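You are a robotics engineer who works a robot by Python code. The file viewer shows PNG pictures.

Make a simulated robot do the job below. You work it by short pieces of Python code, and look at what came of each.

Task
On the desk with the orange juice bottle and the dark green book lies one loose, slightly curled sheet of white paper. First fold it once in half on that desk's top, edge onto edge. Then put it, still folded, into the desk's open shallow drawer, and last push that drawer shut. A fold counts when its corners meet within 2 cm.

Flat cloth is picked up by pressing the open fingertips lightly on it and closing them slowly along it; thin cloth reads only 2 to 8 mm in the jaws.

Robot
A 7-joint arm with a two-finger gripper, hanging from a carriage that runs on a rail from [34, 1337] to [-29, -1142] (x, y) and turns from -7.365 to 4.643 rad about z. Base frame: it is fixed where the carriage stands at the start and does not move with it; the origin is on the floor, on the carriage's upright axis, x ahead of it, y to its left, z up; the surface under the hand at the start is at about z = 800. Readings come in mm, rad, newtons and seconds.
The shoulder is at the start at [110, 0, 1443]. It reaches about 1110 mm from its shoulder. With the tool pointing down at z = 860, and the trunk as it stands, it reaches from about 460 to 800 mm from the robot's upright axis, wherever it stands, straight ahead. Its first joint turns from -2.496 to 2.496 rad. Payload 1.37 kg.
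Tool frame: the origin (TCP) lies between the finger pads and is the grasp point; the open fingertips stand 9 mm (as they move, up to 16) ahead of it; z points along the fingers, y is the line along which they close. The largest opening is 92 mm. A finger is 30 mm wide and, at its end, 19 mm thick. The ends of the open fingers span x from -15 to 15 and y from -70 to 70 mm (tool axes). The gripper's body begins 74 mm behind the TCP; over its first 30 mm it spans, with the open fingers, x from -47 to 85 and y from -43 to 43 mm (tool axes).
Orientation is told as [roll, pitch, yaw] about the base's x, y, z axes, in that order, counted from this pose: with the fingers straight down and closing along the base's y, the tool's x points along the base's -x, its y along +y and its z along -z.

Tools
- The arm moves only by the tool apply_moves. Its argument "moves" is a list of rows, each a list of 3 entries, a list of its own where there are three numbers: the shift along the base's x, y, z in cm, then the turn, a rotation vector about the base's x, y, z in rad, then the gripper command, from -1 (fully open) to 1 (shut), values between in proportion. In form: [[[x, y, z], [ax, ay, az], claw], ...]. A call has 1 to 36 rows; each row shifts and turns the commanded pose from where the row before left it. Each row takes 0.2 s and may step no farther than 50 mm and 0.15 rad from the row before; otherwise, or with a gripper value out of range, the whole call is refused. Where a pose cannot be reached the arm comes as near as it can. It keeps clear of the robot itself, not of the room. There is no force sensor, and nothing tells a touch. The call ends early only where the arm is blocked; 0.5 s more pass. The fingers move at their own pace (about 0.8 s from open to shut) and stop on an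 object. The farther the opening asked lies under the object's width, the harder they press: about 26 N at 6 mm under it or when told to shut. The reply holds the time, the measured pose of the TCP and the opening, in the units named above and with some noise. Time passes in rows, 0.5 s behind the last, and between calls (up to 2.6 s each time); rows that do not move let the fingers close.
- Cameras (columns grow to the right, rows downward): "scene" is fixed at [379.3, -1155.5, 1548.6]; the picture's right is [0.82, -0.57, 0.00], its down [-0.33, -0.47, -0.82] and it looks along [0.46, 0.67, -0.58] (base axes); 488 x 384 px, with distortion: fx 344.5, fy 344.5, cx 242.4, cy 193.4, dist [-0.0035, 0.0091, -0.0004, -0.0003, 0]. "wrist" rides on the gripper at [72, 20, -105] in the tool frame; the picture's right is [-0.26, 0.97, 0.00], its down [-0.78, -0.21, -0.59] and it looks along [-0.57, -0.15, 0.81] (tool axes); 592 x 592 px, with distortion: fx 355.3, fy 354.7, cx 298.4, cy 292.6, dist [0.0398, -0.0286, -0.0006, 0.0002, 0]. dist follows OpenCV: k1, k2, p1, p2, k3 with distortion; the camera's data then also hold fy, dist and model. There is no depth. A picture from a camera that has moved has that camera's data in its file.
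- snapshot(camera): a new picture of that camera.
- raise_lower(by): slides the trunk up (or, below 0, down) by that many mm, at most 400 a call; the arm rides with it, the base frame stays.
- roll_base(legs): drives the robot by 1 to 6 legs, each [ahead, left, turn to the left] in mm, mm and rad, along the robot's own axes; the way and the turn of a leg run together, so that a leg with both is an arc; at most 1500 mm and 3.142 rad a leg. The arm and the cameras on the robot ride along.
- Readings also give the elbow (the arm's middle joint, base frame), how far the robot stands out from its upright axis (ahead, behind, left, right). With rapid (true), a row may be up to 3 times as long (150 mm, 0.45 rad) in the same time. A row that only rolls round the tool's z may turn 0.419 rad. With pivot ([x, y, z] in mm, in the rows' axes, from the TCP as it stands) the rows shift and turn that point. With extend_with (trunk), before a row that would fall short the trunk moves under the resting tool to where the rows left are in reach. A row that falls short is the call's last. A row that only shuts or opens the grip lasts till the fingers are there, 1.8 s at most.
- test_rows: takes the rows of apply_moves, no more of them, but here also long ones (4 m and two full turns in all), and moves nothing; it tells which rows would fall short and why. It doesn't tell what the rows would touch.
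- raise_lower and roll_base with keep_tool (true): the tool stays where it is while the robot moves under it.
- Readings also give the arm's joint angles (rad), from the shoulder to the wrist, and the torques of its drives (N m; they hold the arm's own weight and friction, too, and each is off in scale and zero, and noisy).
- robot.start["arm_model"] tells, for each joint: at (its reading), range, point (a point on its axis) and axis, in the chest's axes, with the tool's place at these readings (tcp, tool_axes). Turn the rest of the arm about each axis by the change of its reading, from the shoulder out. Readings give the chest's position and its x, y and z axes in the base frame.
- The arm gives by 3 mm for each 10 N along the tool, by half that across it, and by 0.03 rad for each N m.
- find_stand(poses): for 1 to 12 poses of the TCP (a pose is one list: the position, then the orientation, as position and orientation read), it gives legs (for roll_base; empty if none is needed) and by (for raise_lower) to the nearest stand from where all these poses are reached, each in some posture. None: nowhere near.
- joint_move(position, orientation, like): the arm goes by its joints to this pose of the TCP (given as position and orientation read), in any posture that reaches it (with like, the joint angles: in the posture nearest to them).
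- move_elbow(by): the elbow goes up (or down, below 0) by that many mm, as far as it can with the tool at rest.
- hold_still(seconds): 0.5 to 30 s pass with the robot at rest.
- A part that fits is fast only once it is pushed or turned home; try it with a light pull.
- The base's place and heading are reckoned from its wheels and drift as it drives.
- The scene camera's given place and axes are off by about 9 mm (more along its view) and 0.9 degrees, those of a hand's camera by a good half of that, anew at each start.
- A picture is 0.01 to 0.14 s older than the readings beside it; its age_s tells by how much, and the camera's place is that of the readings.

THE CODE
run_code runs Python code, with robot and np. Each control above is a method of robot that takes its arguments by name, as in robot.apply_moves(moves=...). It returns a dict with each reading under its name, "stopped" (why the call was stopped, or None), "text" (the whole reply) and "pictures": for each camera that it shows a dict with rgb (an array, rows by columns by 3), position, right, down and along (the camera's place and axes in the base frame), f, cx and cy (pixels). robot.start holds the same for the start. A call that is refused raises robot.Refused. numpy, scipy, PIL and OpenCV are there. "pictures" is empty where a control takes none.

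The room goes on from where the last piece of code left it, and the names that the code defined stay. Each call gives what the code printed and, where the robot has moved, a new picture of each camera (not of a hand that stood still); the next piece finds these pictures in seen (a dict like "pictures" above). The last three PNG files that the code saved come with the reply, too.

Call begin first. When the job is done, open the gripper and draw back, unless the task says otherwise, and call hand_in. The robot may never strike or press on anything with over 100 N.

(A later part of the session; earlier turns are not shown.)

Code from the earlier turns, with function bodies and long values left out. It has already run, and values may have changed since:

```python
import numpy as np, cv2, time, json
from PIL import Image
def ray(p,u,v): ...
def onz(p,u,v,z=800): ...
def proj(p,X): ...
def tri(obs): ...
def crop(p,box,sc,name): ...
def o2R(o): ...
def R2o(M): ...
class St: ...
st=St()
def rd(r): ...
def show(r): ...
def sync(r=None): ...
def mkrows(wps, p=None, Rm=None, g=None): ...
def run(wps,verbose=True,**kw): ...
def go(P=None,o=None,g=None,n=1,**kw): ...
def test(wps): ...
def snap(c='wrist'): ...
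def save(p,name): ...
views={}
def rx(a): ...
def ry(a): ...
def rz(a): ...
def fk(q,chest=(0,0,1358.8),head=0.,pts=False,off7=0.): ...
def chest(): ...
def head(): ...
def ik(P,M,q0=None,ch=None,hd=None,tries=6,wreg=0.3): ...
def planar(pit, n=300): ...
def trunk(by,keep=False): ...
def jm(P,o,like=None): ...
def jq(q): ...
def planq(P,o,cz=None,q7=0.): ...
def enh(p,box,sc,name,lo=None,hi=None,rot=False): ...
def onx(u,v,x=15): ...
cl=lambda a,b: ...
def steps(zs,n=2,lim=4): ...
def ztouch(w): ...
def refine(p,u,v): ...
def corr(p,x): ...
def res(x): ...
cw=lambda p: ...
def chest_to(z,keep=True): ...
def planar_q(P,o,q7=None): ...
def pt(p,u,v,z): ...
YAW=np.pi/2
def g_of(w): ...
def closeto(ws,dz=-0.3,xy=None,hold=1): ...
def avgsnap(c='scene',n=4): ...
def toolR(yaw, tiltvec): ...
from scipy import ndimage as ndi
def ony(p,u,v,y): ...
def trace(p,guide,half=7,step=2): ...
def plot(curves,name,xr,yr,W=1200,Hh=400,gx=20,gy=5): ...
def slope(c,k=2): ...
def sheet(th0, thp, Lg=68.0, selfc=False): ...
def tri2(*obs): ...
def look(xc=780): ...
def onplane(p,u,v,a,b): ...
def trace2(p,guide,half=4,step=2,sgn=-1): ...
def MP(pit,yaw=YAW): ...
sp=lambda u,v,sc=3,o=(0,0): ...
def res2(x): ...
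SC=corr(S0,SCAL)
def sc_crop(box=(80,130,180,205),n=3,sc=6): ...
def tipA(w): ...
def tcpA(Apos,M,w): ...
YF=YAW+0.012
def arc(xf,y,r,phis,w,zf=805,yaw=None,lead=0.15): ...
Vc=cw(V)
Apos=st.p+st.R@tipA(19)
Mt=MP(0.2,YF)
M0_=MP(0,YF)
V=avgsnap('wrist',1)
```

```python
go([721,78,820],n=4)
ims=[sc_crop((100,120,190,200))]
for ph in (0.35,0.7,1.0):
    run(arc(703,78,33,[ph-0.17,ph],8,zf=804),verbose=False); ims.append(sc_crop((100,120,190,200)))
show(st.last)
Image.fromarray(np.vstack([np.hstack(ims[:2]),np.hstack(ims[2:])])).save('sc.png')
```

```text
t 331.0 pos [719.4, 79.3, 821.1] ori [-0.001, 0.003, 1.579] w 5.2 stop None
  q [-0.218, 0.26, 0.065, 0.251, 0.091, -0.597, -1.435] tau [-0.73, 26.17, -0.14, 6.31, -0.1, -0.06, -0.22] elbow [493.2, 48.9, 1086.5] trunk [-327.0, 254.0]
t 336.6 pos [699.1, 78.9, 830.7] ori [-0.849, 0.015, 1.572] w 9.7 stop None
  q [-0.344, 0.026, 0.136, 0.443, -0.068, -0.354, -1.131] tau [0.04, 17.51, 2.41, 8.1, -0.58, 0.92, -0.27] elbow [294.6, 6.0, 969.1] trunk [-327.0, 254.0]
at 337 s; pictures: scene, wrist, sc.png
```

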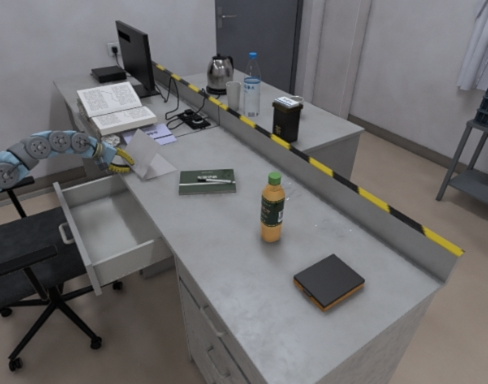

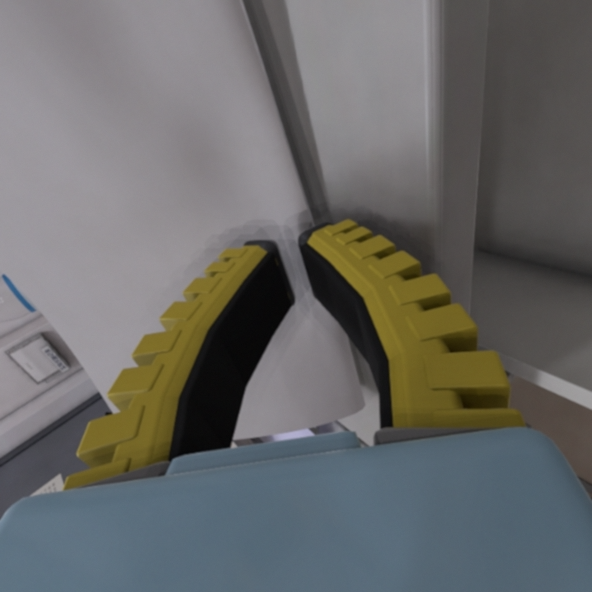

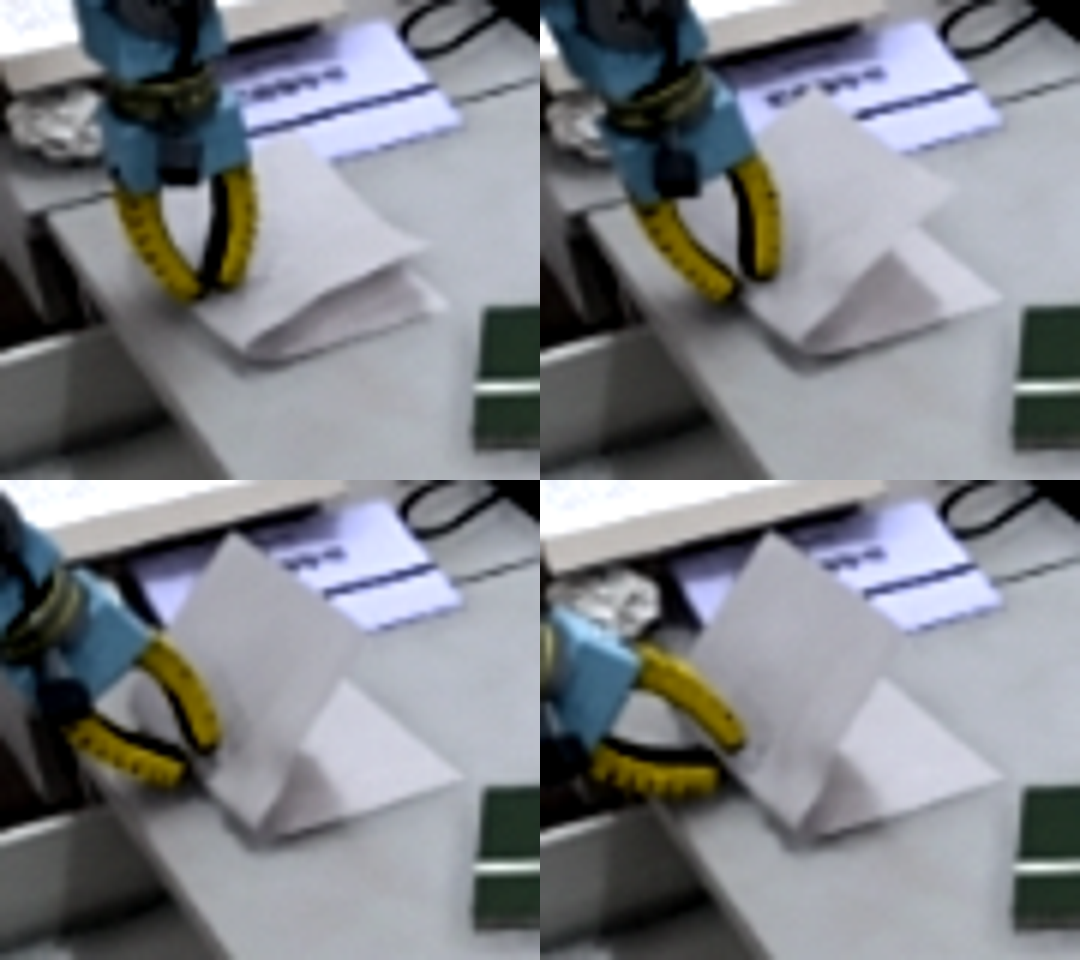

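```python
go([675,70,860],MP(-0.6,YF),n=5)
go([690,-20,885],MP(0,YAW),n=7,g=g_of(92.3))
V=avgsnap('wrist',2); views['f1']=V; enh(V,(0,0,592,470),2,'w0.png',60,185)
go([735,-95,875],toolR(YAW-0.15,[0.45,0,0]),n=7)
V=avgsnap('wrist',2); views['f2']=V; enh(V,(0,0,592,470),2,'w.png',60,185)
```

```text
t 338.2 pos [673.5, 70.4, 860.5] ori [-0.598, 0.011, 1.578] w 9.7 stop None
  q [-0.267, 0.047, 0.148, 0.496, 0.117, -0.517, -1.237] tau [-0.42, 18.26, 0.54, 8.17, -0.44, 0.97, -0.21] elbow [326.2, -4.7, 1000.3] trunk [-327.0, 254.0]
t 340.1 pos [689.5, -19.5, 887.4] ori [0.003, 0.001, 1.571] w 92.1 stop None
  q [-0.265, 0.215, 0.298, 0.346, 0.532, -0.688, -1.426] tau [-0.38, 24.92, 5.59, 5.57, -0.24, 0.15, -0.18] elbow [467.5, -51.4, 1104.6] trunk [-327.0, 254.0]
t 342.0 pos [733.4, -93.8, 875.2] ori [0.077, -0.439, 1.403] w 92.1 stop None
  q [-0.105, 0.361, 0.3, 0.096, 0.668, -0.579, -1.838] tau [0.39, 26.61, 2.88, 6.08, 0.67, -0.18, -0.14] elbow [526.7, -128.1, 1164.0] trunk [-327.0, 254.0]
at 342 s; pictures: scene, wrist, w0.png, w.png
```

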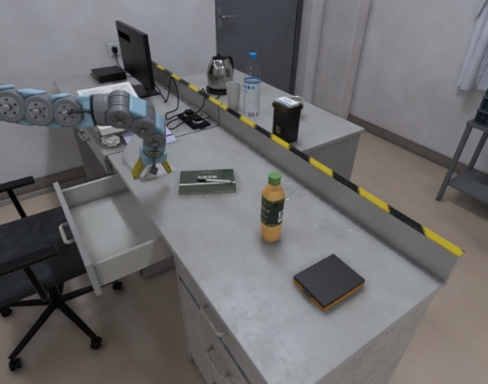

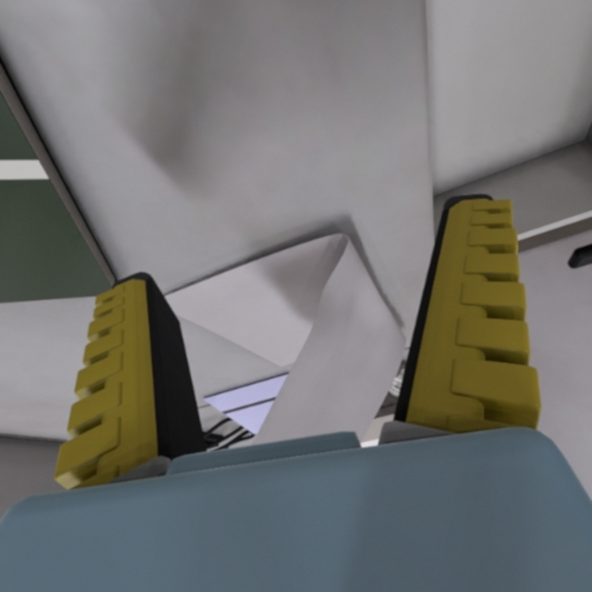

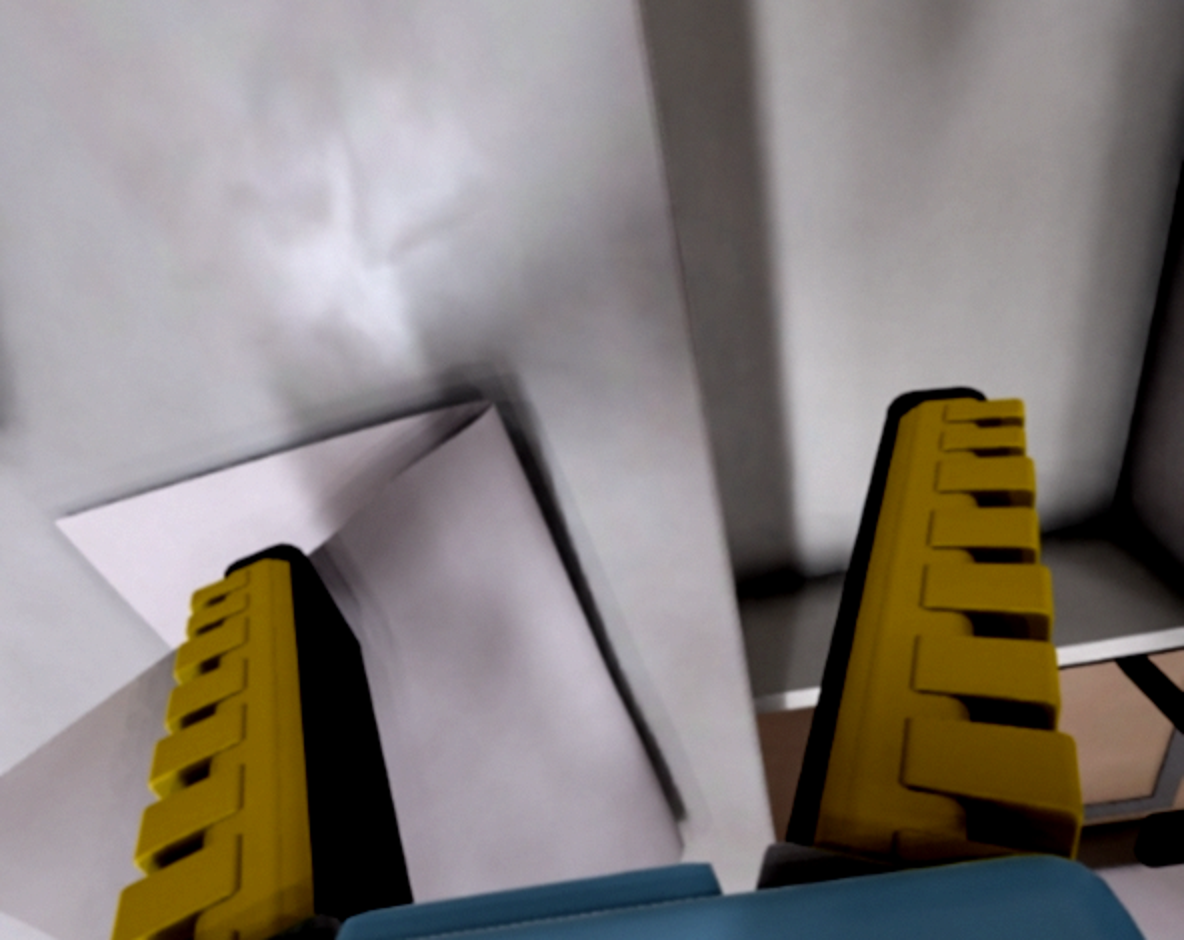

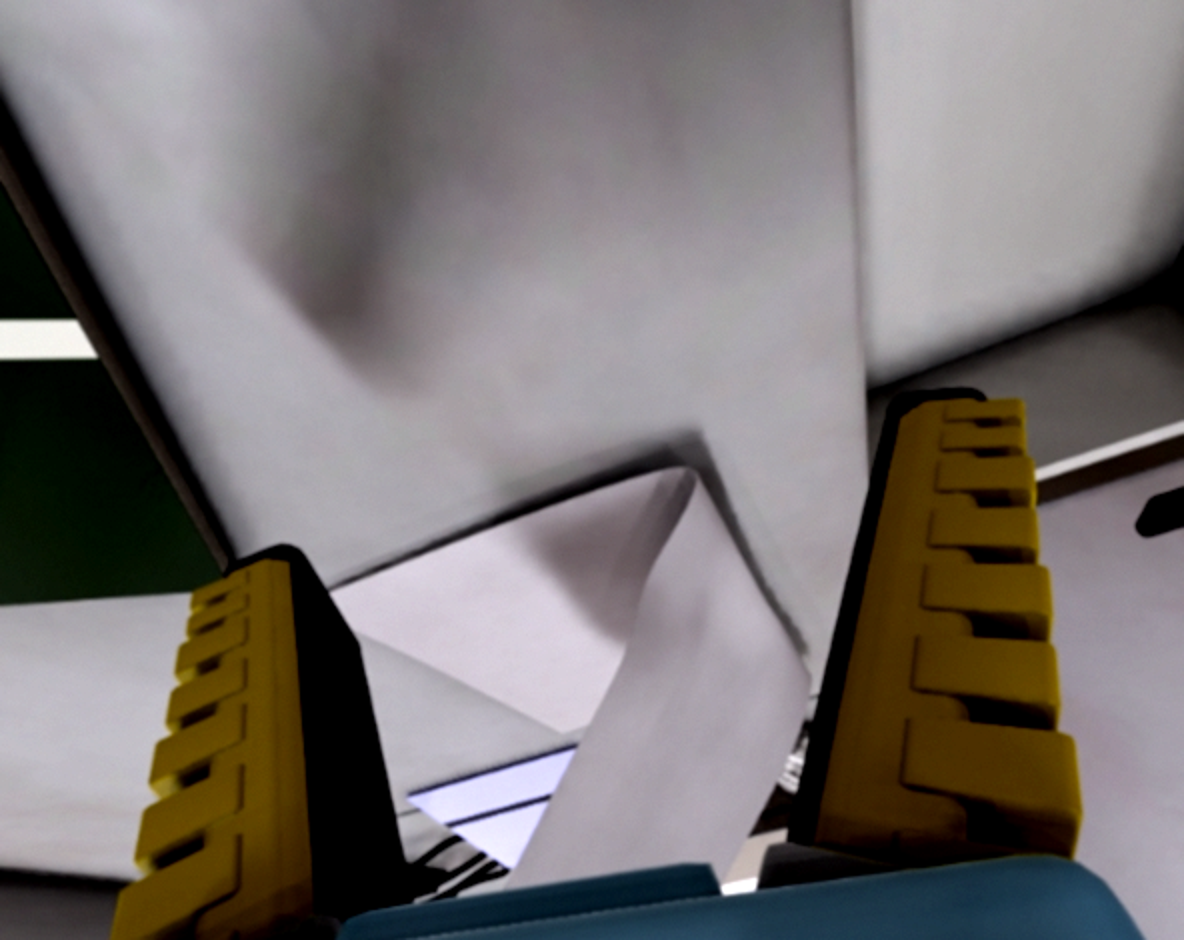

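```python
F1,F2=cw(views['f1']),cw(views['f2'])
e1=tri([(F1,246.5,201),(F2,347,234.5)]);e2=tri([(F1,341,423),(F2,404,338)]);print(e1,e2)
print(onz(F1,27,260,801),onz(F2,281,367,801),[onz(F1,341,423,z) for z in (805,812)])
```

```text
(array([713.377, -29.076, 811.618]), [1.2, 1.2]) (array([703.219, 178.751, 811.239]), [1.1, 1.1])
[857.664 -24.824 801.   ] [849.671 181.652 801.   ] [array([703.249, 187.265, 805.   ]), array([701.943, 176.909, 812.   ])]
at 342 s; pictures: none, as the robot has not moved
```

```python
fold=[np.array([709.5,-29.]),np.array([701.5,180.])]
def fx(y): return fold[0][0]+(y-fold[0][1])*(fold[1][0]-fold[0][0])/(fold[1][1]-fold[0][1])
def fyaw(): d=fold[1]-fold[0]; return np.arctan2(d[1],d[0])
go([700,-90,885],MP(0,YAW),n=6,g=g_of(8))
def approach(y,back=8,zc=856):
    x=fx(y)+23; M=MP(0,fyaw())
    run([([x-back-12,y,zc+14],M,None,3),([x-back,y,zc],M,None,2),([x-back*0.35,y,836],M,None,3),([x,y,821],M,None,3)],verbose=False)
    V=snap(); return V
go([700,0,880],n=3)
V=approach(48); show(st.last); enh(V,(0,0,592,470),2,'w0.png',50,180)
enh(avgsnap('scene',4),(100,120,190,200),12,'sc.png',60,185)
```

```text
t 343.7 pos [699.0, -90.5, 885.4] ori [0.0, 0.003, 1.572] w 9.6 stop None
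  q [-0.454, 0.229, 0.48, 0.248, 0.723, -0.621, -1.604] tau [-0.04, 23.82, 9.93, 7.23, -0.02, 0.55, -0.13] elbow [473.4, -78.1, 1140.3] trunk [-327.0, 254.0]
t 344.7 pos [699.5, 0.3, 881.0] ori [0.0, 0.005, 1.572] w 9.6 stop None
  q [-0.572, 0.216, 0.468, 0.265, 0.73, -0.625, -1.426] tau [0.41, 21.72, 9.25, 5.57, -0.07, 0.12, -0.2] elbow [474.7, -32.5, 1131.4] trunk [-332.0, 249.0]
t 347.7 pos [729.5, 47.4, 823.0] ori [0.002, 0.005, 1.603] w 8.7 stop None
  q [-0.653, 0.297, 0.375, 0.133, 0.44, -0.522, -1.583] tau [0.2, 21.08, 7.95, 5.6, -0.27, -0.16, -0.25] elbow [507.8, 44.9, 1130.8] trunk [-327.0, 254.0]
at 348 s; pictures: scene, wrist, w0.png, sc.png
```

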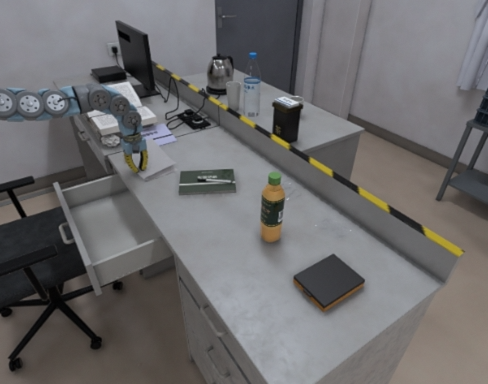

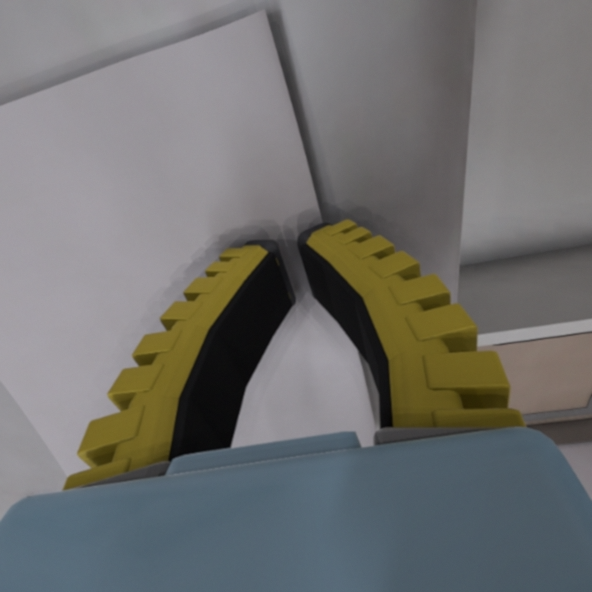

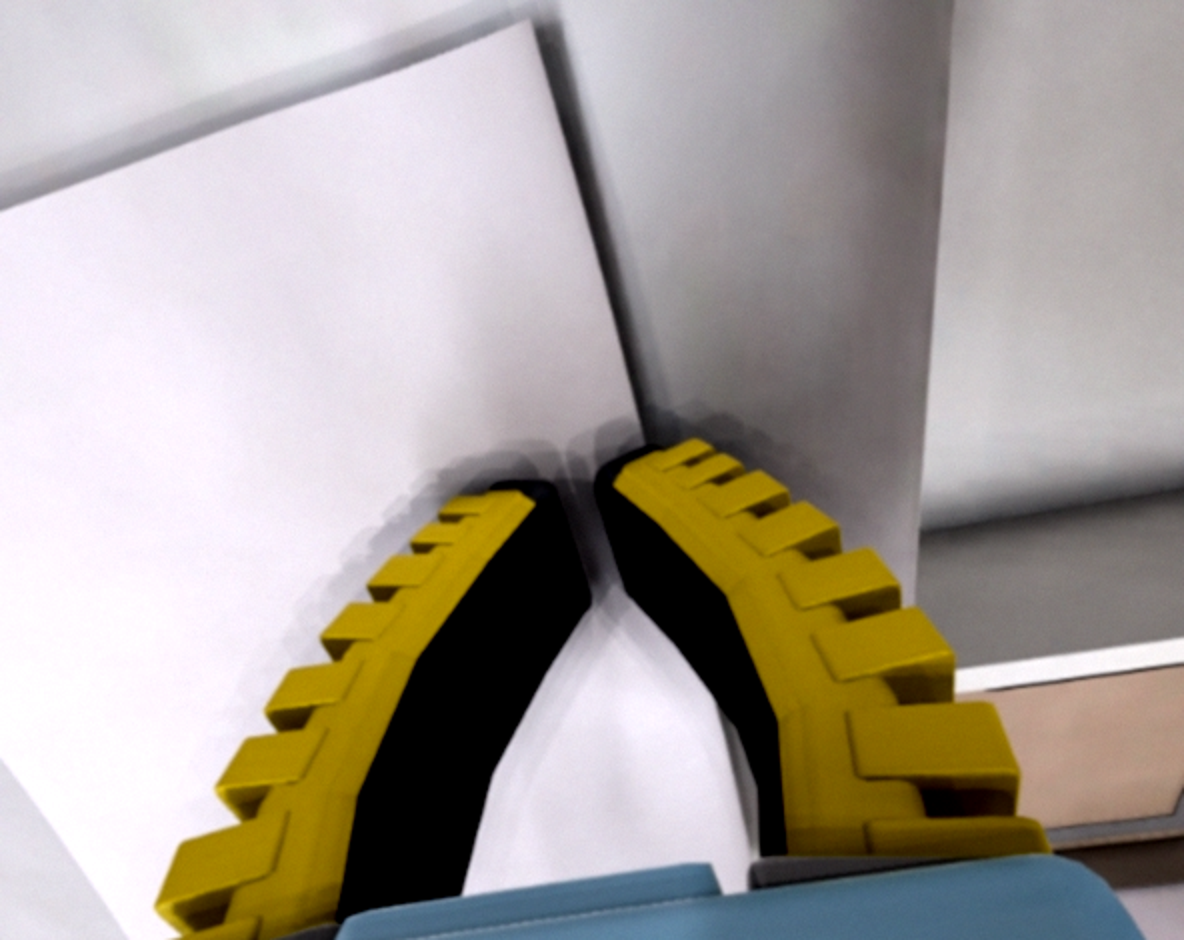

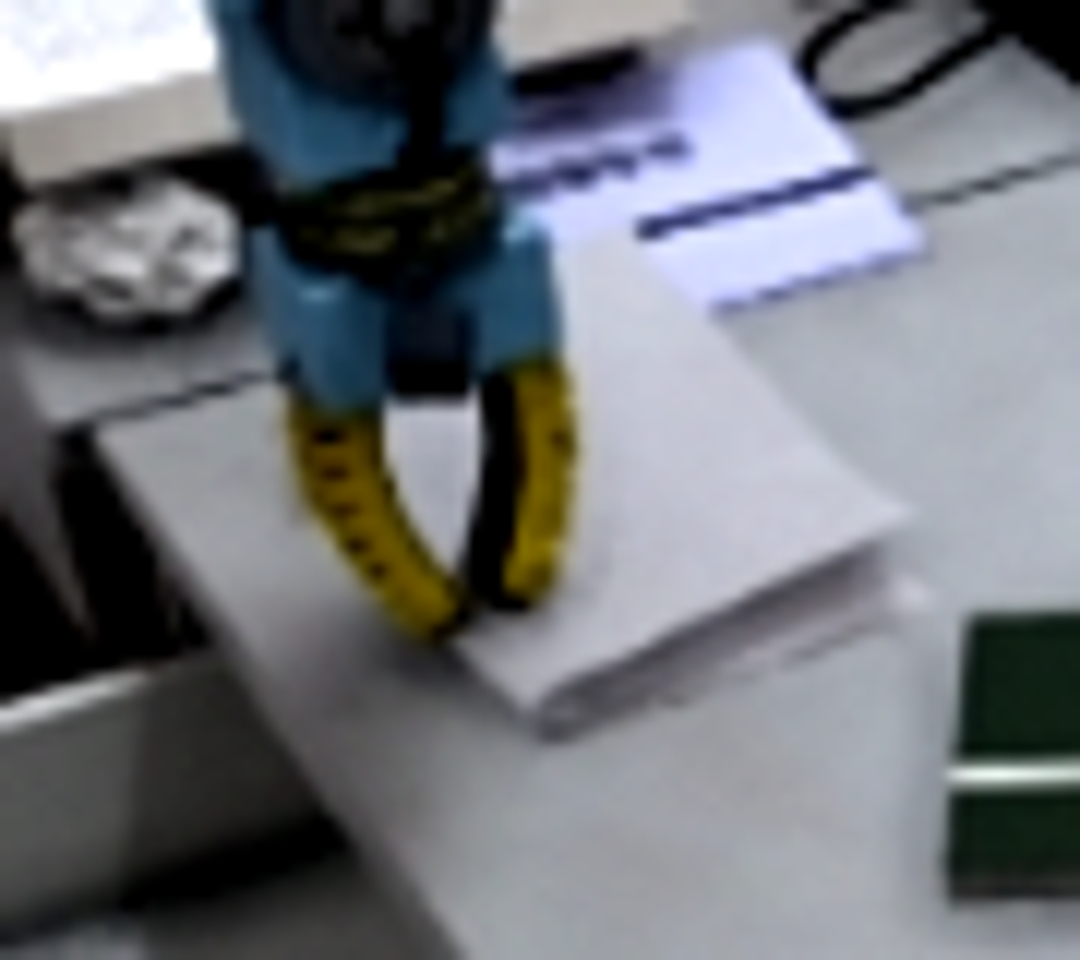

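```python
def foldoff(V,pts,z=804):
    Vc=cw(V); P=np.array([onz(Vc,u,v,z) for u,v in pts]); 
    return P.round(1)
print(foldoff(V,[(265,10),(295,120),(321,218)]))
def press(zs=(816,812,809.5),hold=3):
    x,y=st.p[:2]
    r=run([([x,y,z],None,None,2) for z in zs]+[(None,None,None,hold)],verbose=False)
    print('press',r['position'],r['width'],r['joint torques'][1])
    return r
run([(None,None,g_of(2),1),(None,None,None,1)],verbose=False); print(st.last['width'])
press()
V=snap(); enh(V,(0,0,592,470),2,'w0.png',50,180)
ims=[sc_crop((100,120,190,200))]
x,y=st.p[:2]
run([([x,y,822],None,None,3),([x-3,y,836],None,None,3),([x-8,y,856],None,None,3),([x-20,y,872],None,None,2)],verbose=False)
ims.append(sc_crop((100,120,190,200)))
Image.fromarray(np.hstack(ims)).save('sc.png')
```

```text
[[720.1 -31.8 804. ]
 [718.4  -3.4 804. ]
 [716.7  31.3 804. ]]
3.4
press [730.2, 49.1, 813.8] 3.6 12.22
at 355 s; pictures: scene, wrist, w0.png, sc.png
```

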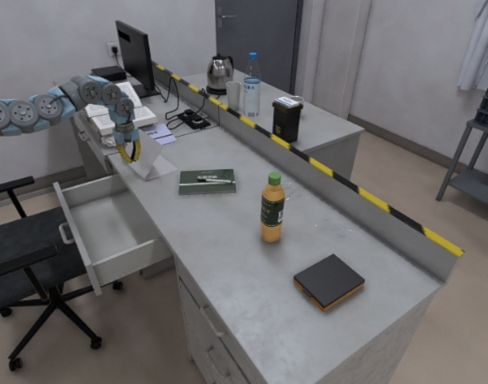

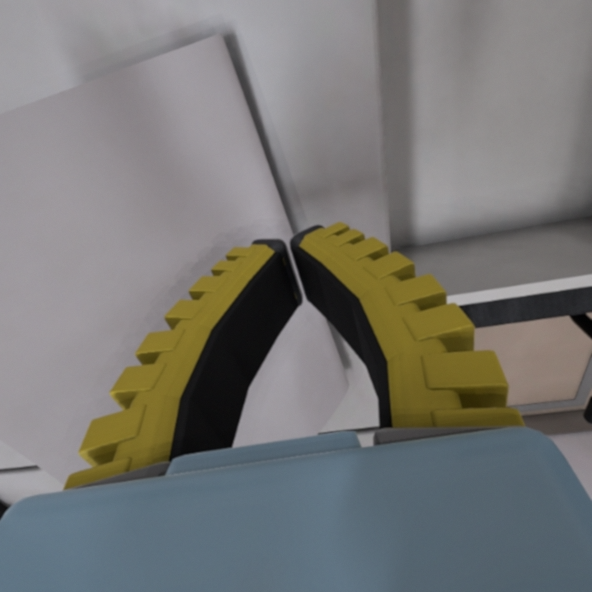

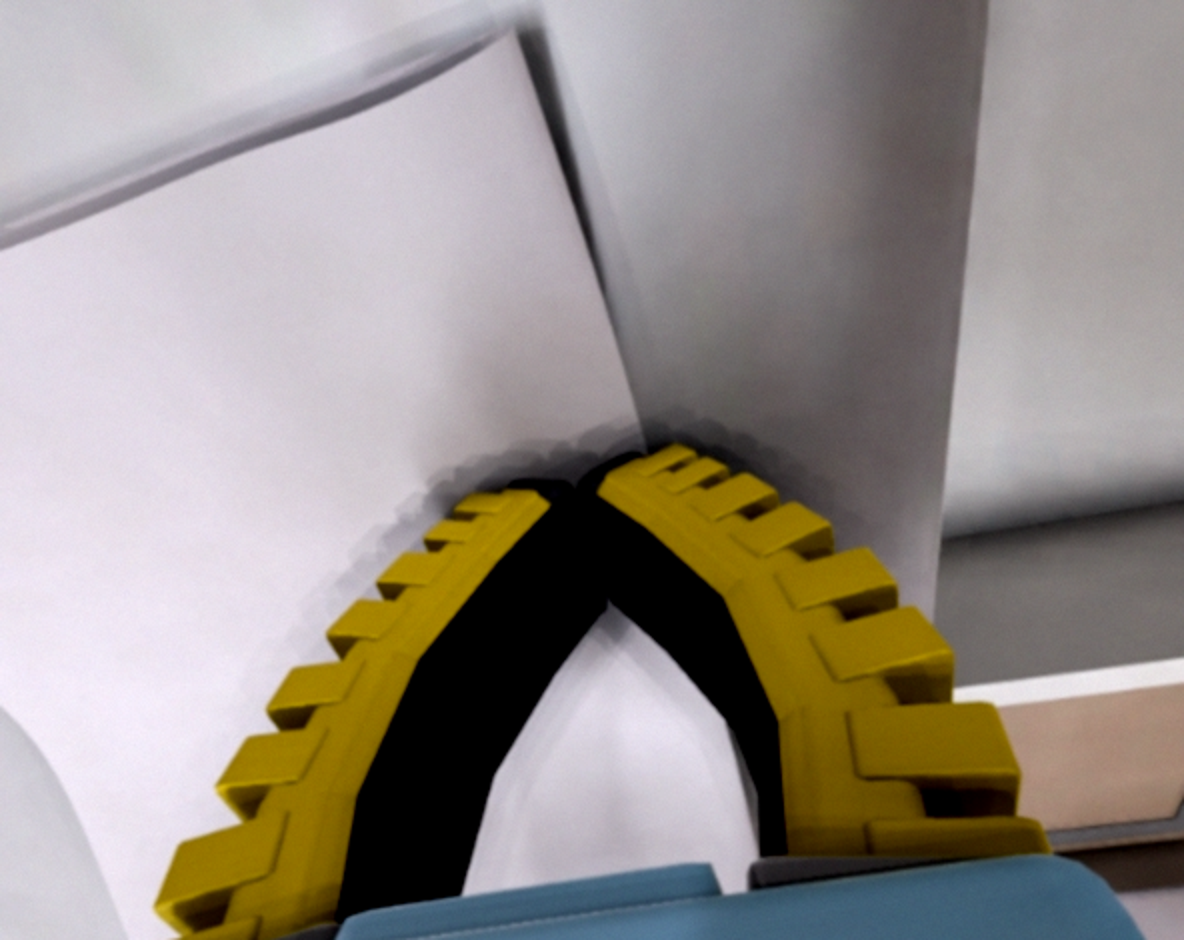

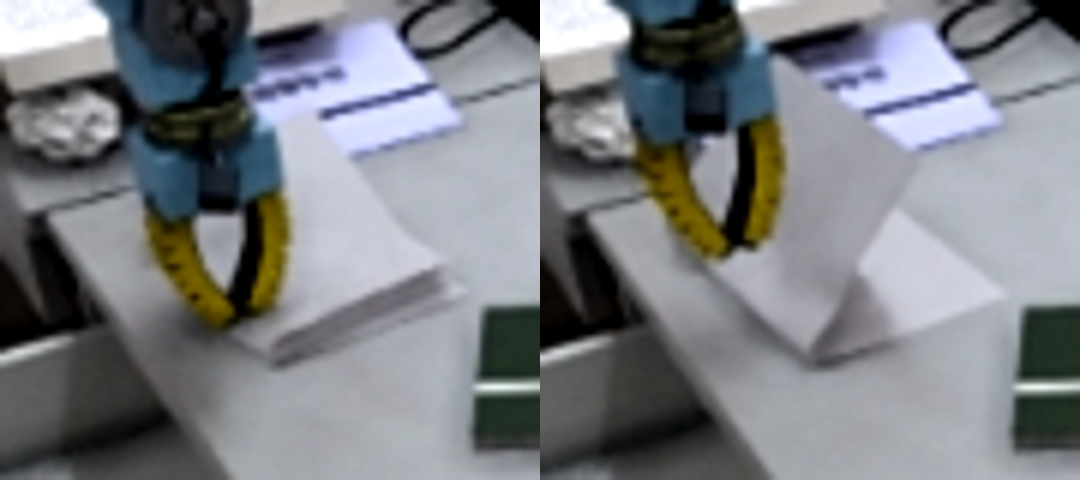

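```python
a=np.array([713.4,-29.1,0]);b=np.array([857.7,-24.8,0])
top=[(694,470),(675,520),(650,575),(636,615),(622,660),(595,715),(565,772),(540,825),(510,886)]
bot=[(694,470),(680,466),(640,473),(580,492),(500,522),(420,553),(333,590)]
for nm,pts in (('top',top),('bot',bot)):
    c=np.array([onplane(F2,u/2,v/2,a,b) for u,v in pts]); d=np.diff(c,axis=0)
    print(nm);print(c[:,::2].round(1).tolist());print(np.cumsum(np.linalg.norm(d,axis=1)).round(0),np.degrees(np.arctan2(d[:,2],d[:,0])).round(0))
enh(views['f2'],(150,200,430,450),4,'w.png',70,175)
print([ony(SC,*sp(u,v,6,(100,120)),y).round(0) for u,v,y in [(918-540,158,-30),(775-540,55,180),(812-540,355,-30),(1003-540,295,-25)]])
```

```text
top
[[714.6, 812.4], [724.1, 826.6], [735.3, 841.1], [742.0, 851.6], [748.8, 863.3], [759.4, 876.0], [770.6, 888.5], [779.7, 899.8], [790.2, 912.3]]
[ 17.  35.  48.  61.  78.  95. 109. 126.] [56. 52. 58. 60. 50. 48. 51. 50.]
bot
[[714.6, 812.4], [718.1, 809.0], [730.4, 805.6], [750.6, 803.4], [779.5, 802.2], [810.5, 801.3], [846.7, 801.6]]
[  5.  18.  38.  67.  98. 134.] [-43. -15.  -6.  -3.  -2.   1.]
[array([811., -30., 924.]), array([798., 180., 917.]), array([722., -30., 808.]), array([859., -25., 804.])]
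at 355 s; pictures: w.png
```

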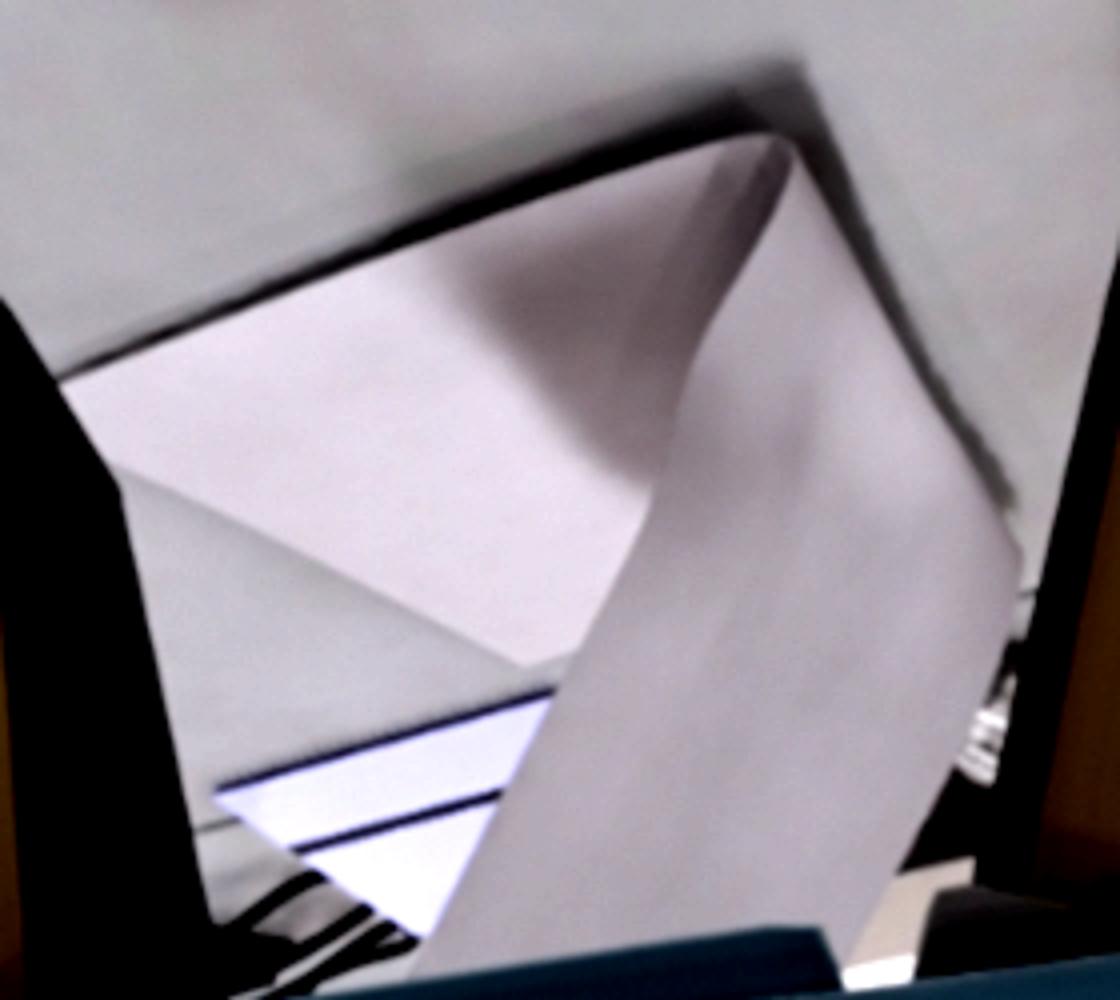

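```python
def findfold(V,guide,z,half=10):
    # dark shadow next to the fold: strongest light-to-dark step going right
    g=ndi.gaussian_filter(V['rgb'].astype(float).mean(2),1.0); gx=np.gradient(g,axis=1); Vc=cw(V); out=[]
    for u,v in guide:
        seg=gx[v,u-half:u+half+1]; i=np.argmin(seg); out.append(onz(Vc,u-half+i,v,z))
    return np.array(out)
Vs=seen['wrist']
P=findfold(Vs,[(224,45),(245,100),(265,155),(285,205)],811);print(P.round(1), onz(cw(Vs),349,388,811))
fold=[np.array([P[0,0]-3,P[0,1]]),onz(cw(Vs),349,388,811)[:2]-[3,0]]
def approach(y,dx0=24,dx1=24,zc=868):
    x=fx(y); M=MP(0,fyaw())
    run([([x+dx0-15,y,zc+12],M,None,3),([x+dx0,y,zc],M,None,2),([x+dx1,y,836],M,None,4),([x+dx1,y,821],M,None,3)],verbose=False)
    return snap()
V=approach(-14); show(st.last); enh(V,(0,0,592,470),2,'w0.png',50,180)
```

```text
[[720.4 -28.1 811. ]
 [718.8  -8.6 811. ]
 [716.8  14.3 811. ]
 [715.2  38.9 811. ]] [702.976 183.34  811.   ]
t 357.7 pos [739.5, -14.3, 823.6] ori [0.0, -0.001, 1.653] w 3.6 stop None
  q [-0.513, 0.314, 0.349, 0.117, 0.389, -0.511, -1.752] tau [-1.6, 24.45, 6.59, 5.21, -0.01, 0.12, -0.17] elbow [516.2, 4.1, 1135.2] trunk [-327.0, 254.0]
at 358 s; pictures: scene, wrist, w0.png
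```

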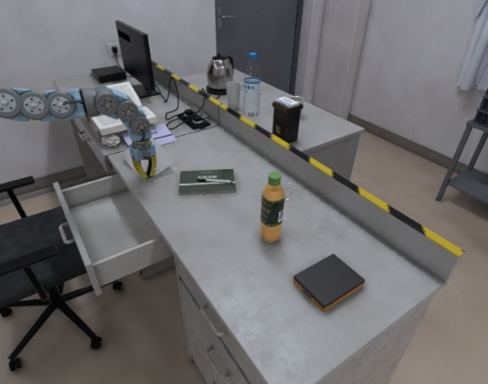

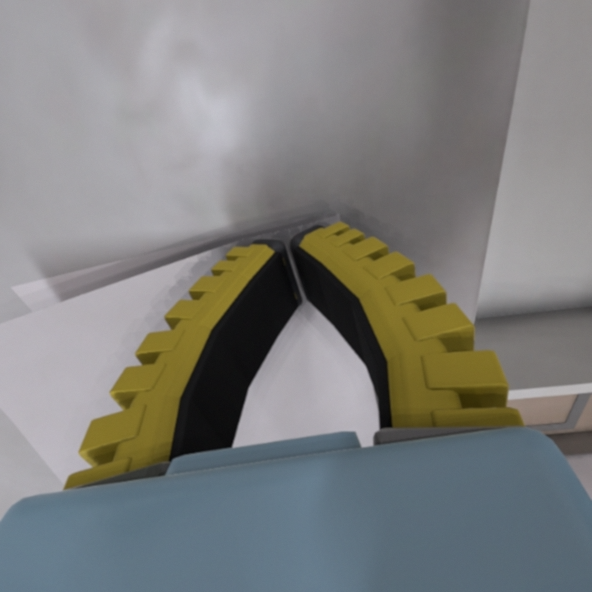

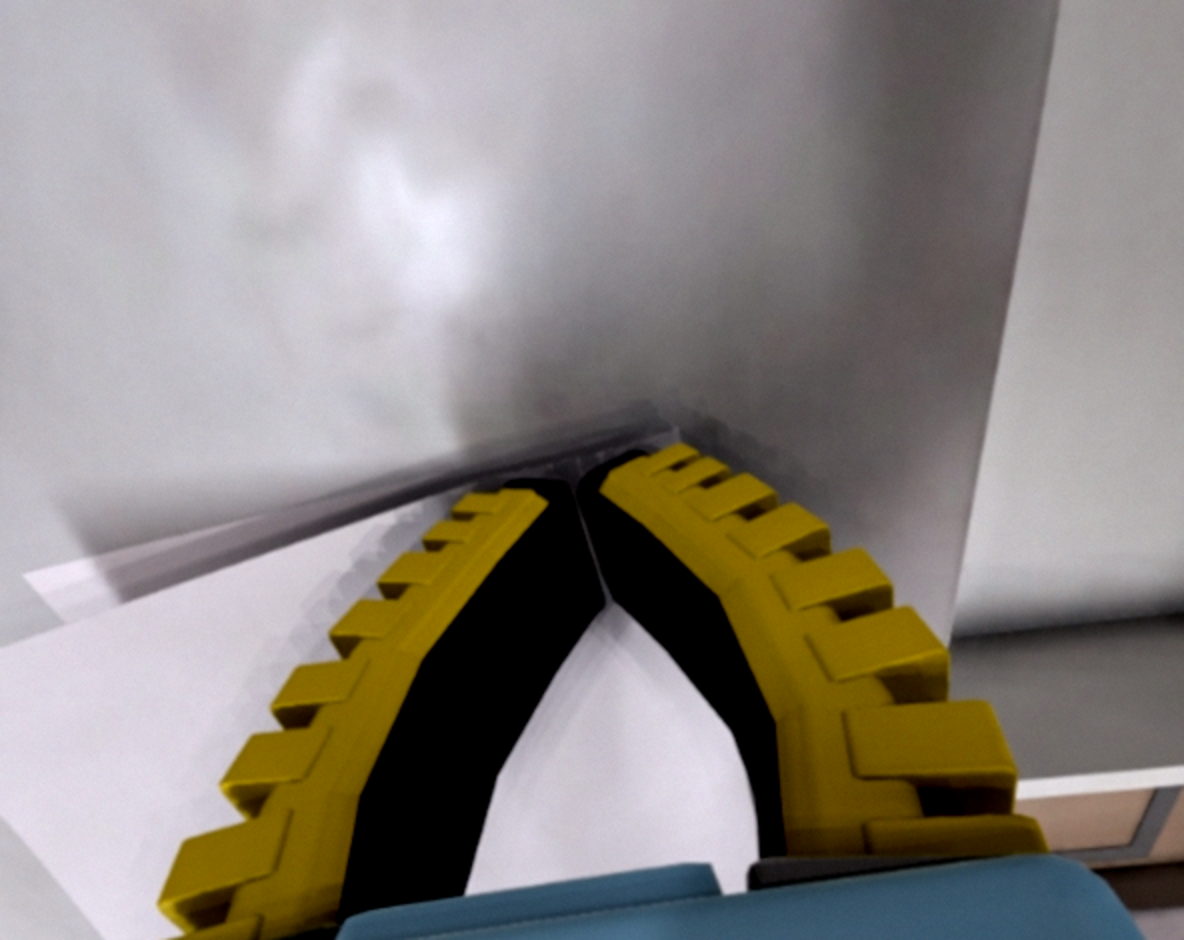

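```python
print(foldoff(V,[(338,214)],803))
press((816,812,808),hold=8)
V=snap(); enh(V,(0,0,592,470),2,'w0.png',50,180)
x,y=st.p[:2]
run([([x,y,822],None,None,3),([x,y,836],None,None,3),([x-4,y,860],None,None,3),([x-20,y,875],None,None,2)],verbose=False)
enh(avgsnap('scene',4),(100,120,190,200),12,'sc.png',60,185)
def sideview(x=745,y=-105,z=875):
    go([700,y,z+5],MP(0,YAW),n=4,verbose=False)
    go([x,y,z],toolR(YAW-0.15,[0.45,0,0]),n=5,g=-1,verbose=False)
    V=avgsnap('wrist',2); views['f2']=V; enh(V,(100,150,450,450),3.4,'w.png',60,185); return cw(V)
F2=sideview()
```

```text
[[719.7 -29.6 803. ]]
press [740.1, -13.9, 813.5] 3.2 5.27
at 367 s; pictures: scene, wrist, w0.png, sc.png, w.png
```

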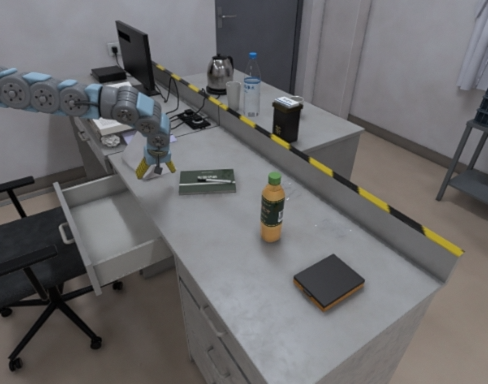

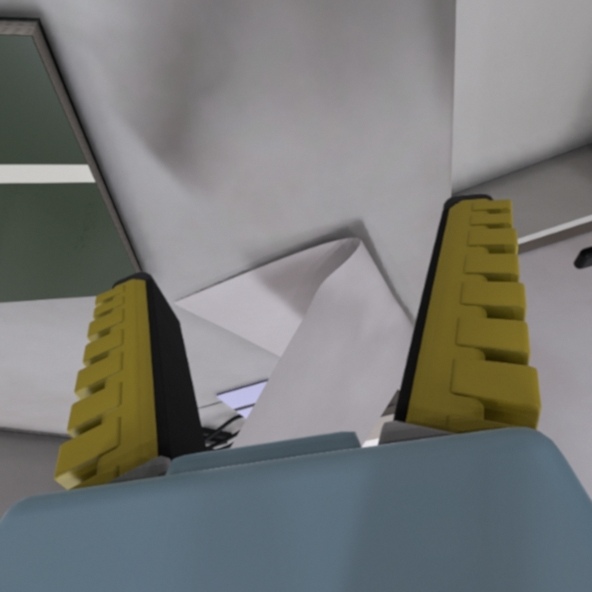

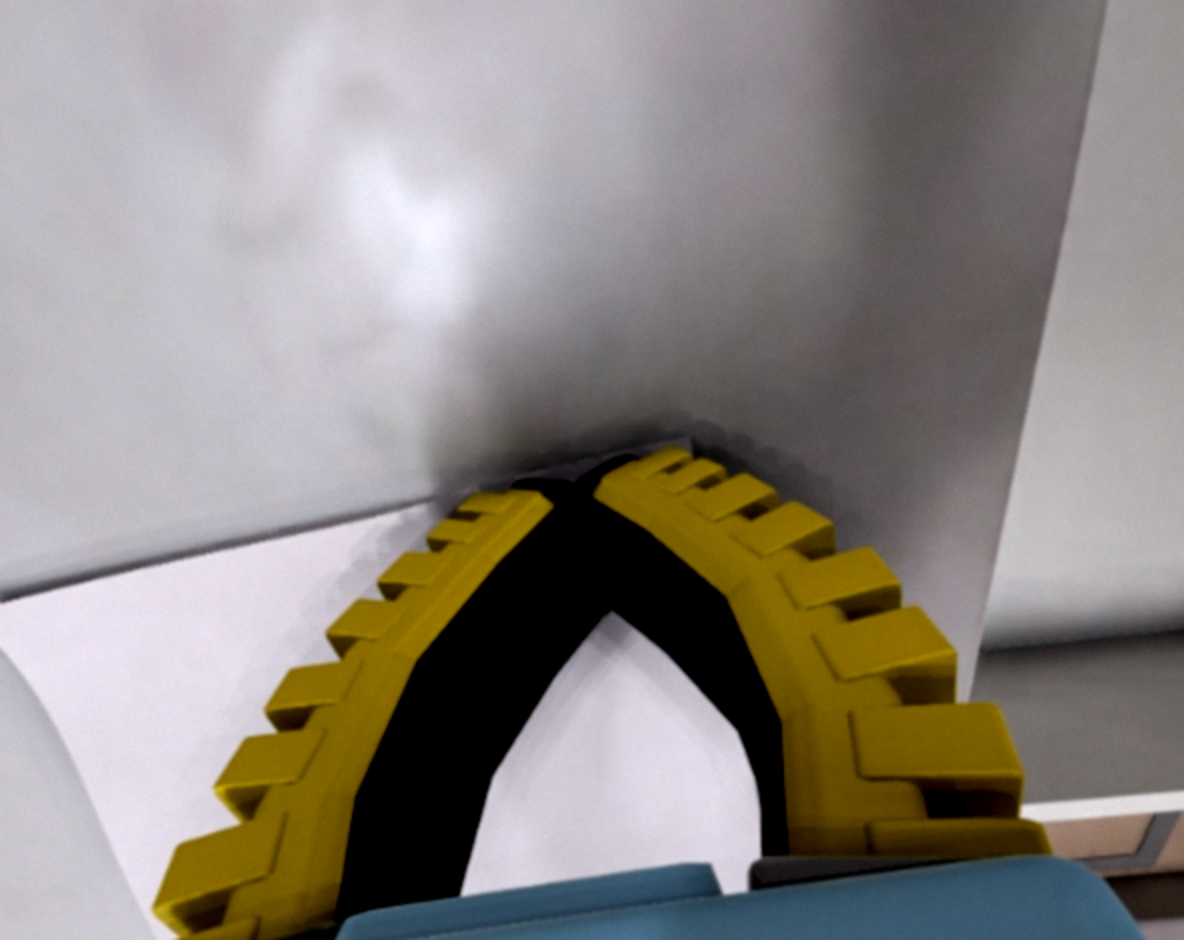

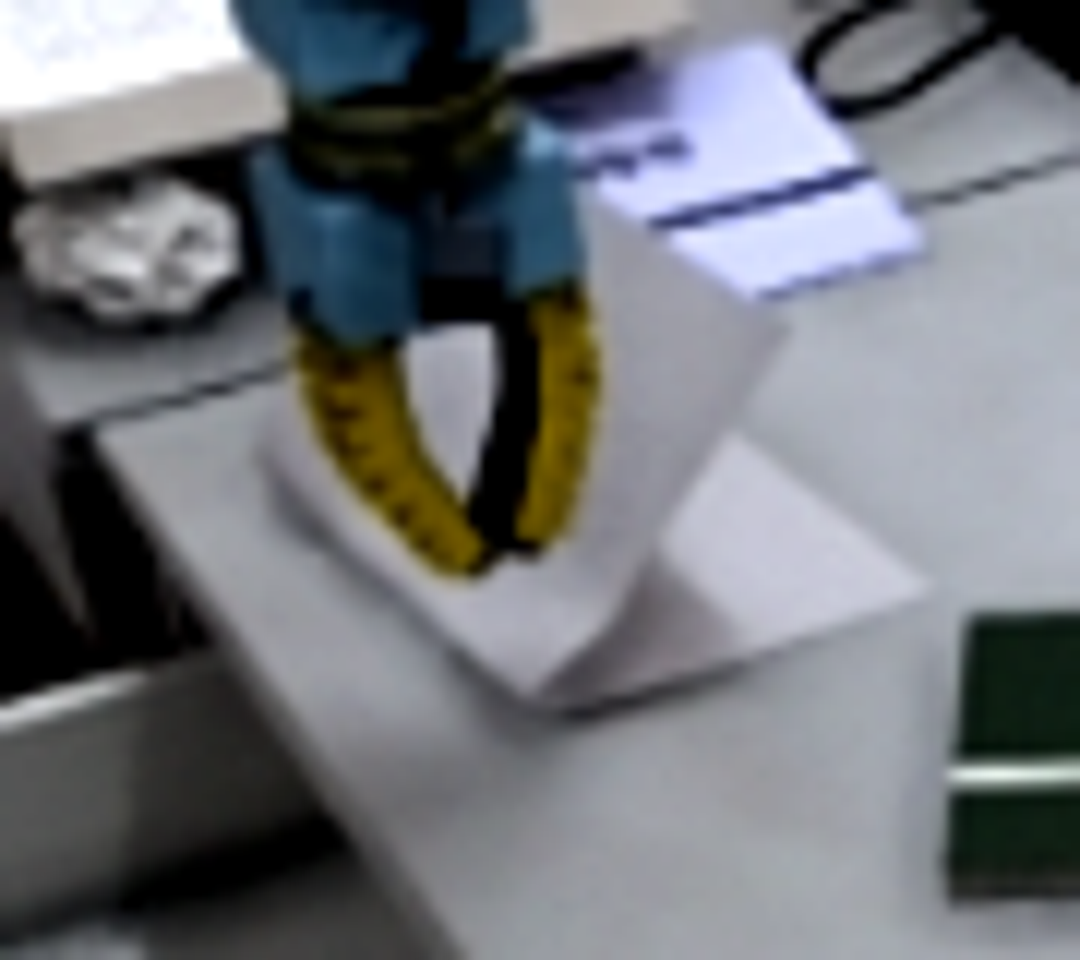

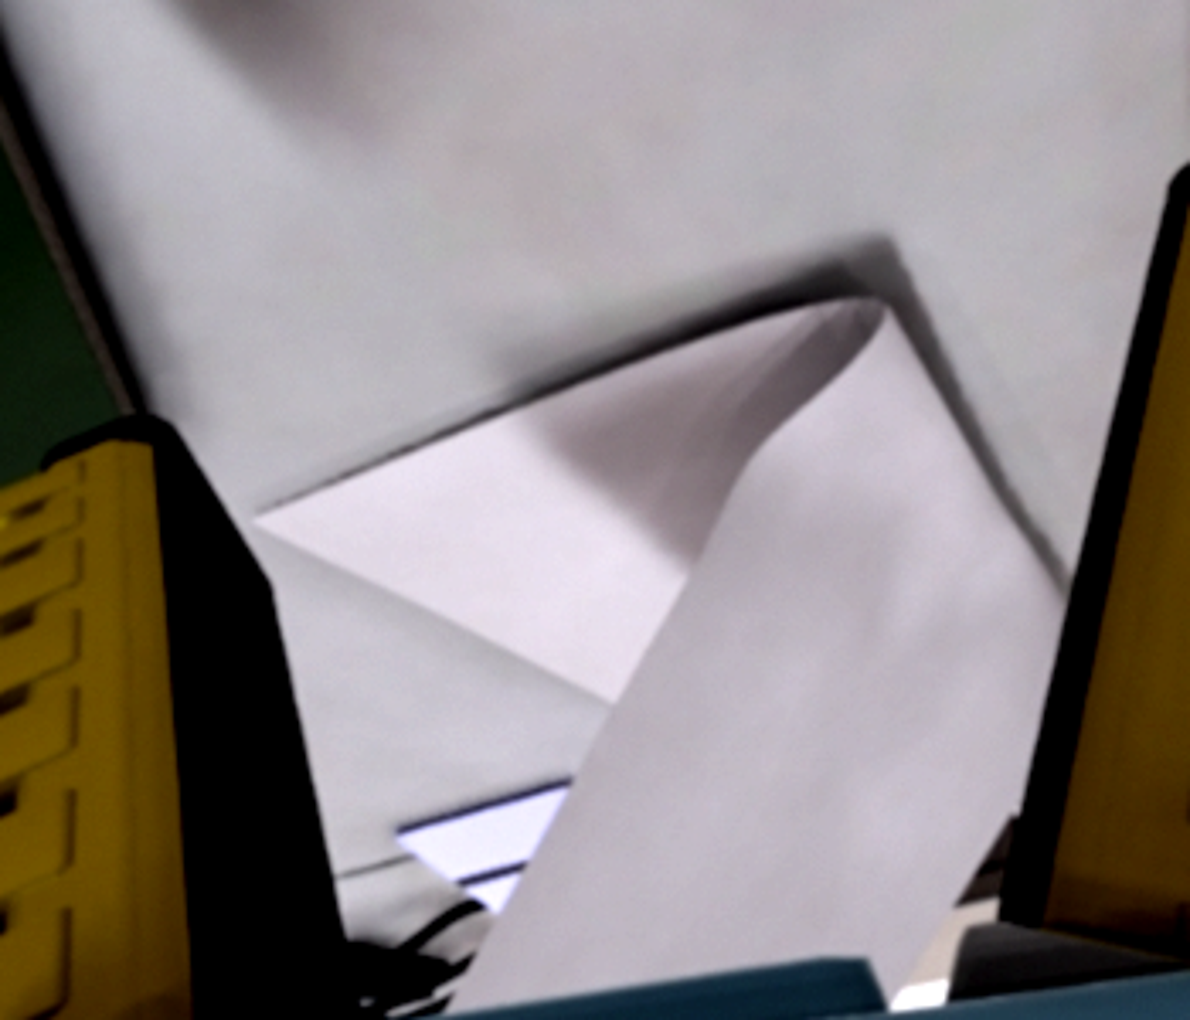

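```python
F2=cw(views['f2'])
a=np.array([720,-29.6,0]);b=onz(F2,175,303,801)*[1,1,0];print(b)
cp=lambda u,v:(100+(u+.5)/3.4-.5,150+(v+.5)/3.4-.5)
top=[(887,305),(860,352),(815,395),(770,435),(738,480),(690,575),(620,695),(575,780),(520,872),(455,1005)]
bot=[(887,305),(860,297),(810,302),(740,322),(650,355),(520,406),(400,453),(255,520)]
for nm,pts in (('top',top),('bot',bot)):
    c=np.array([onplane(F2,*cp(u,v),a,b) for u,v in pts]); d=np.diff(c,axis=0)
    print(nm,c[:,::2].round(1).tolist());print(np.cumsum(np.linalg.norm(d,axis=1)).round(0),np.degrees(np.arctan2(d[:,2],d[:,0])).round(0))
def case(nm,d):
    tp=np.zeros(15)
    for k,v in d.items(): tp[k-1]=np.radians(v)
    o=[]
    for init in (np.r_[np.zeros(7),.4,2.6,3.1,np.full(6,3.25)],np.r_[np.zeros(7),.2,np.full(8,2.0)]):
        X,Zs,dd=sheet(init,tp); o.append('tip(%d,%d) top %d'%(X[-1],Zs[-1],Zs.max()))
    print(nm,d,o,np.round(180-np.cumsum(dd)[7:]))
case('now',{8:100,10:-30,9:-10,7:-5})
case('now2',{8:100,10:-30,9:-10,7:-5,6:-15})
case('pressed',{8:115,10:-30,9:-10,7:-5,6:-15})
case('flip',{8:115,6:-30,7:-10,9:-5,10:-15})
case('flip',{8:115,6:-30,7:-10,9:-5,10:0})
case('erased',{8:115,10:0,9:-10,7:-5,6:-15})
case('plus',{8:115,10:20,9:-10,7:-5,6:-15})
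```

```text
[861.436 -18.742   0.   ]
top [[717.7, 814.8], [724.8, 821.9], [734.7, 826.7], [744.5, 830.9], [752.2, 837.1], [764.8, 851.6], [781.9, 868.5], [792.8, 880.4], [805.4, 892.5], [820.2, 910.1]]
[ 10.  21.  32.  42.  61.  85. 101. 119. 142.] [45. 26. 23. 39. 49. 45. 48. 44. 50.]
bot [[717.7, 814.8], [721.7, 810.8], [730.7, 807.2], [744.5, 804.8], [763.7, 803.2], [793.4, 801.6], [823.0, 800.0], [861.8, 800.5]]
[  6.  15.  30.  49.  79. 108. 147.] [-45. -22. -10.  -5.  -3.  -3.   1.]
now {8: 100, 10: -30, 9: -10, 7: -5} ['tip(-2,0) top 21', 'tip(280,0) top 25'] [124. 149. 189. 195. 197. 198. 196. 195.]
now2 {8: 100, 10: -30, 9: -10, 7: -5, 6: -15} ['tip(2,0) top 20', 'tip(280,0) top 23'] [132. 155. 193. 197. 198. 197. 195. 194.]
pressed {8: 115, 10: -30, 9: -10, 7: -5, 6: -15} ['tip(1,0) top 14', 'tip(1,0) top 14'] [ 14.  -1.  11.  -0.  -8. -11. -12. -12.]
flip {8: 115, 6: -30, 7: -10, 9: -5, 10: -15} ['tip(4,0) top 16', 'tip(4,0) top 16'] [ 30.  11.   9.  -3.  -9. -13. -14. -14.]
flip {8: 115, 6: -30, 7: -10, 9: -5, 10: 0} ['tip(6,0) top 18', 'tip(6,0) top 18'] [ 36.  20.   4.  -6. -11. -14. -14. -14.]
erased {8: 115, 10: 0, 9: -10, 7: -5, 6: -15} ['tip(4,0) top 17', 'tip(4,0) top 17'] [ 27.  16.   2.  -6. -11. -13. -13. -12.]
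plus {8: 115, 10: 20, 9: -10, 7: -5, 6: -15} ['tip(7,0) top 21', 'tip(7,0) top 21'] [ 35.  28.  -3. -10. -13. -14. -13. -13.]
at 367 s; pictures: none, as the robot has not moved
```

```python
fold=[np.array([714.5,-29.6]),np.array([698.7,180.])]
go([700,-100,885],MP(0,YAW),n=5,g=g_of(2),verbose=False)
def lift():
    x,y=st.p[:2]
    run([([x,y,822],None,None,2),([x,y,836],None,None,2),([x-4,y,860],None,None,3),([x-20,y,878],None,None,2)],verbose=False)
V=approach(18,dx0=26,dx1=25); a1=V['rgb']
press((816,812,808.5),hold=3); a2=snap()['rgb']; lift()
V=snap(); a3=V['rgb']
Image.fromarray(np.hstack([a1,a2,a3])[:470]).save('w0.png')
enh(avgsnap('scene',3),(100,120,190,200),8,'sc.png',60,185)
```

```text
press [736.5, 17.6, 813.8] 3.6 10.19
at 376 s; pictures: scene, wrist, w0.png, sc.png
```

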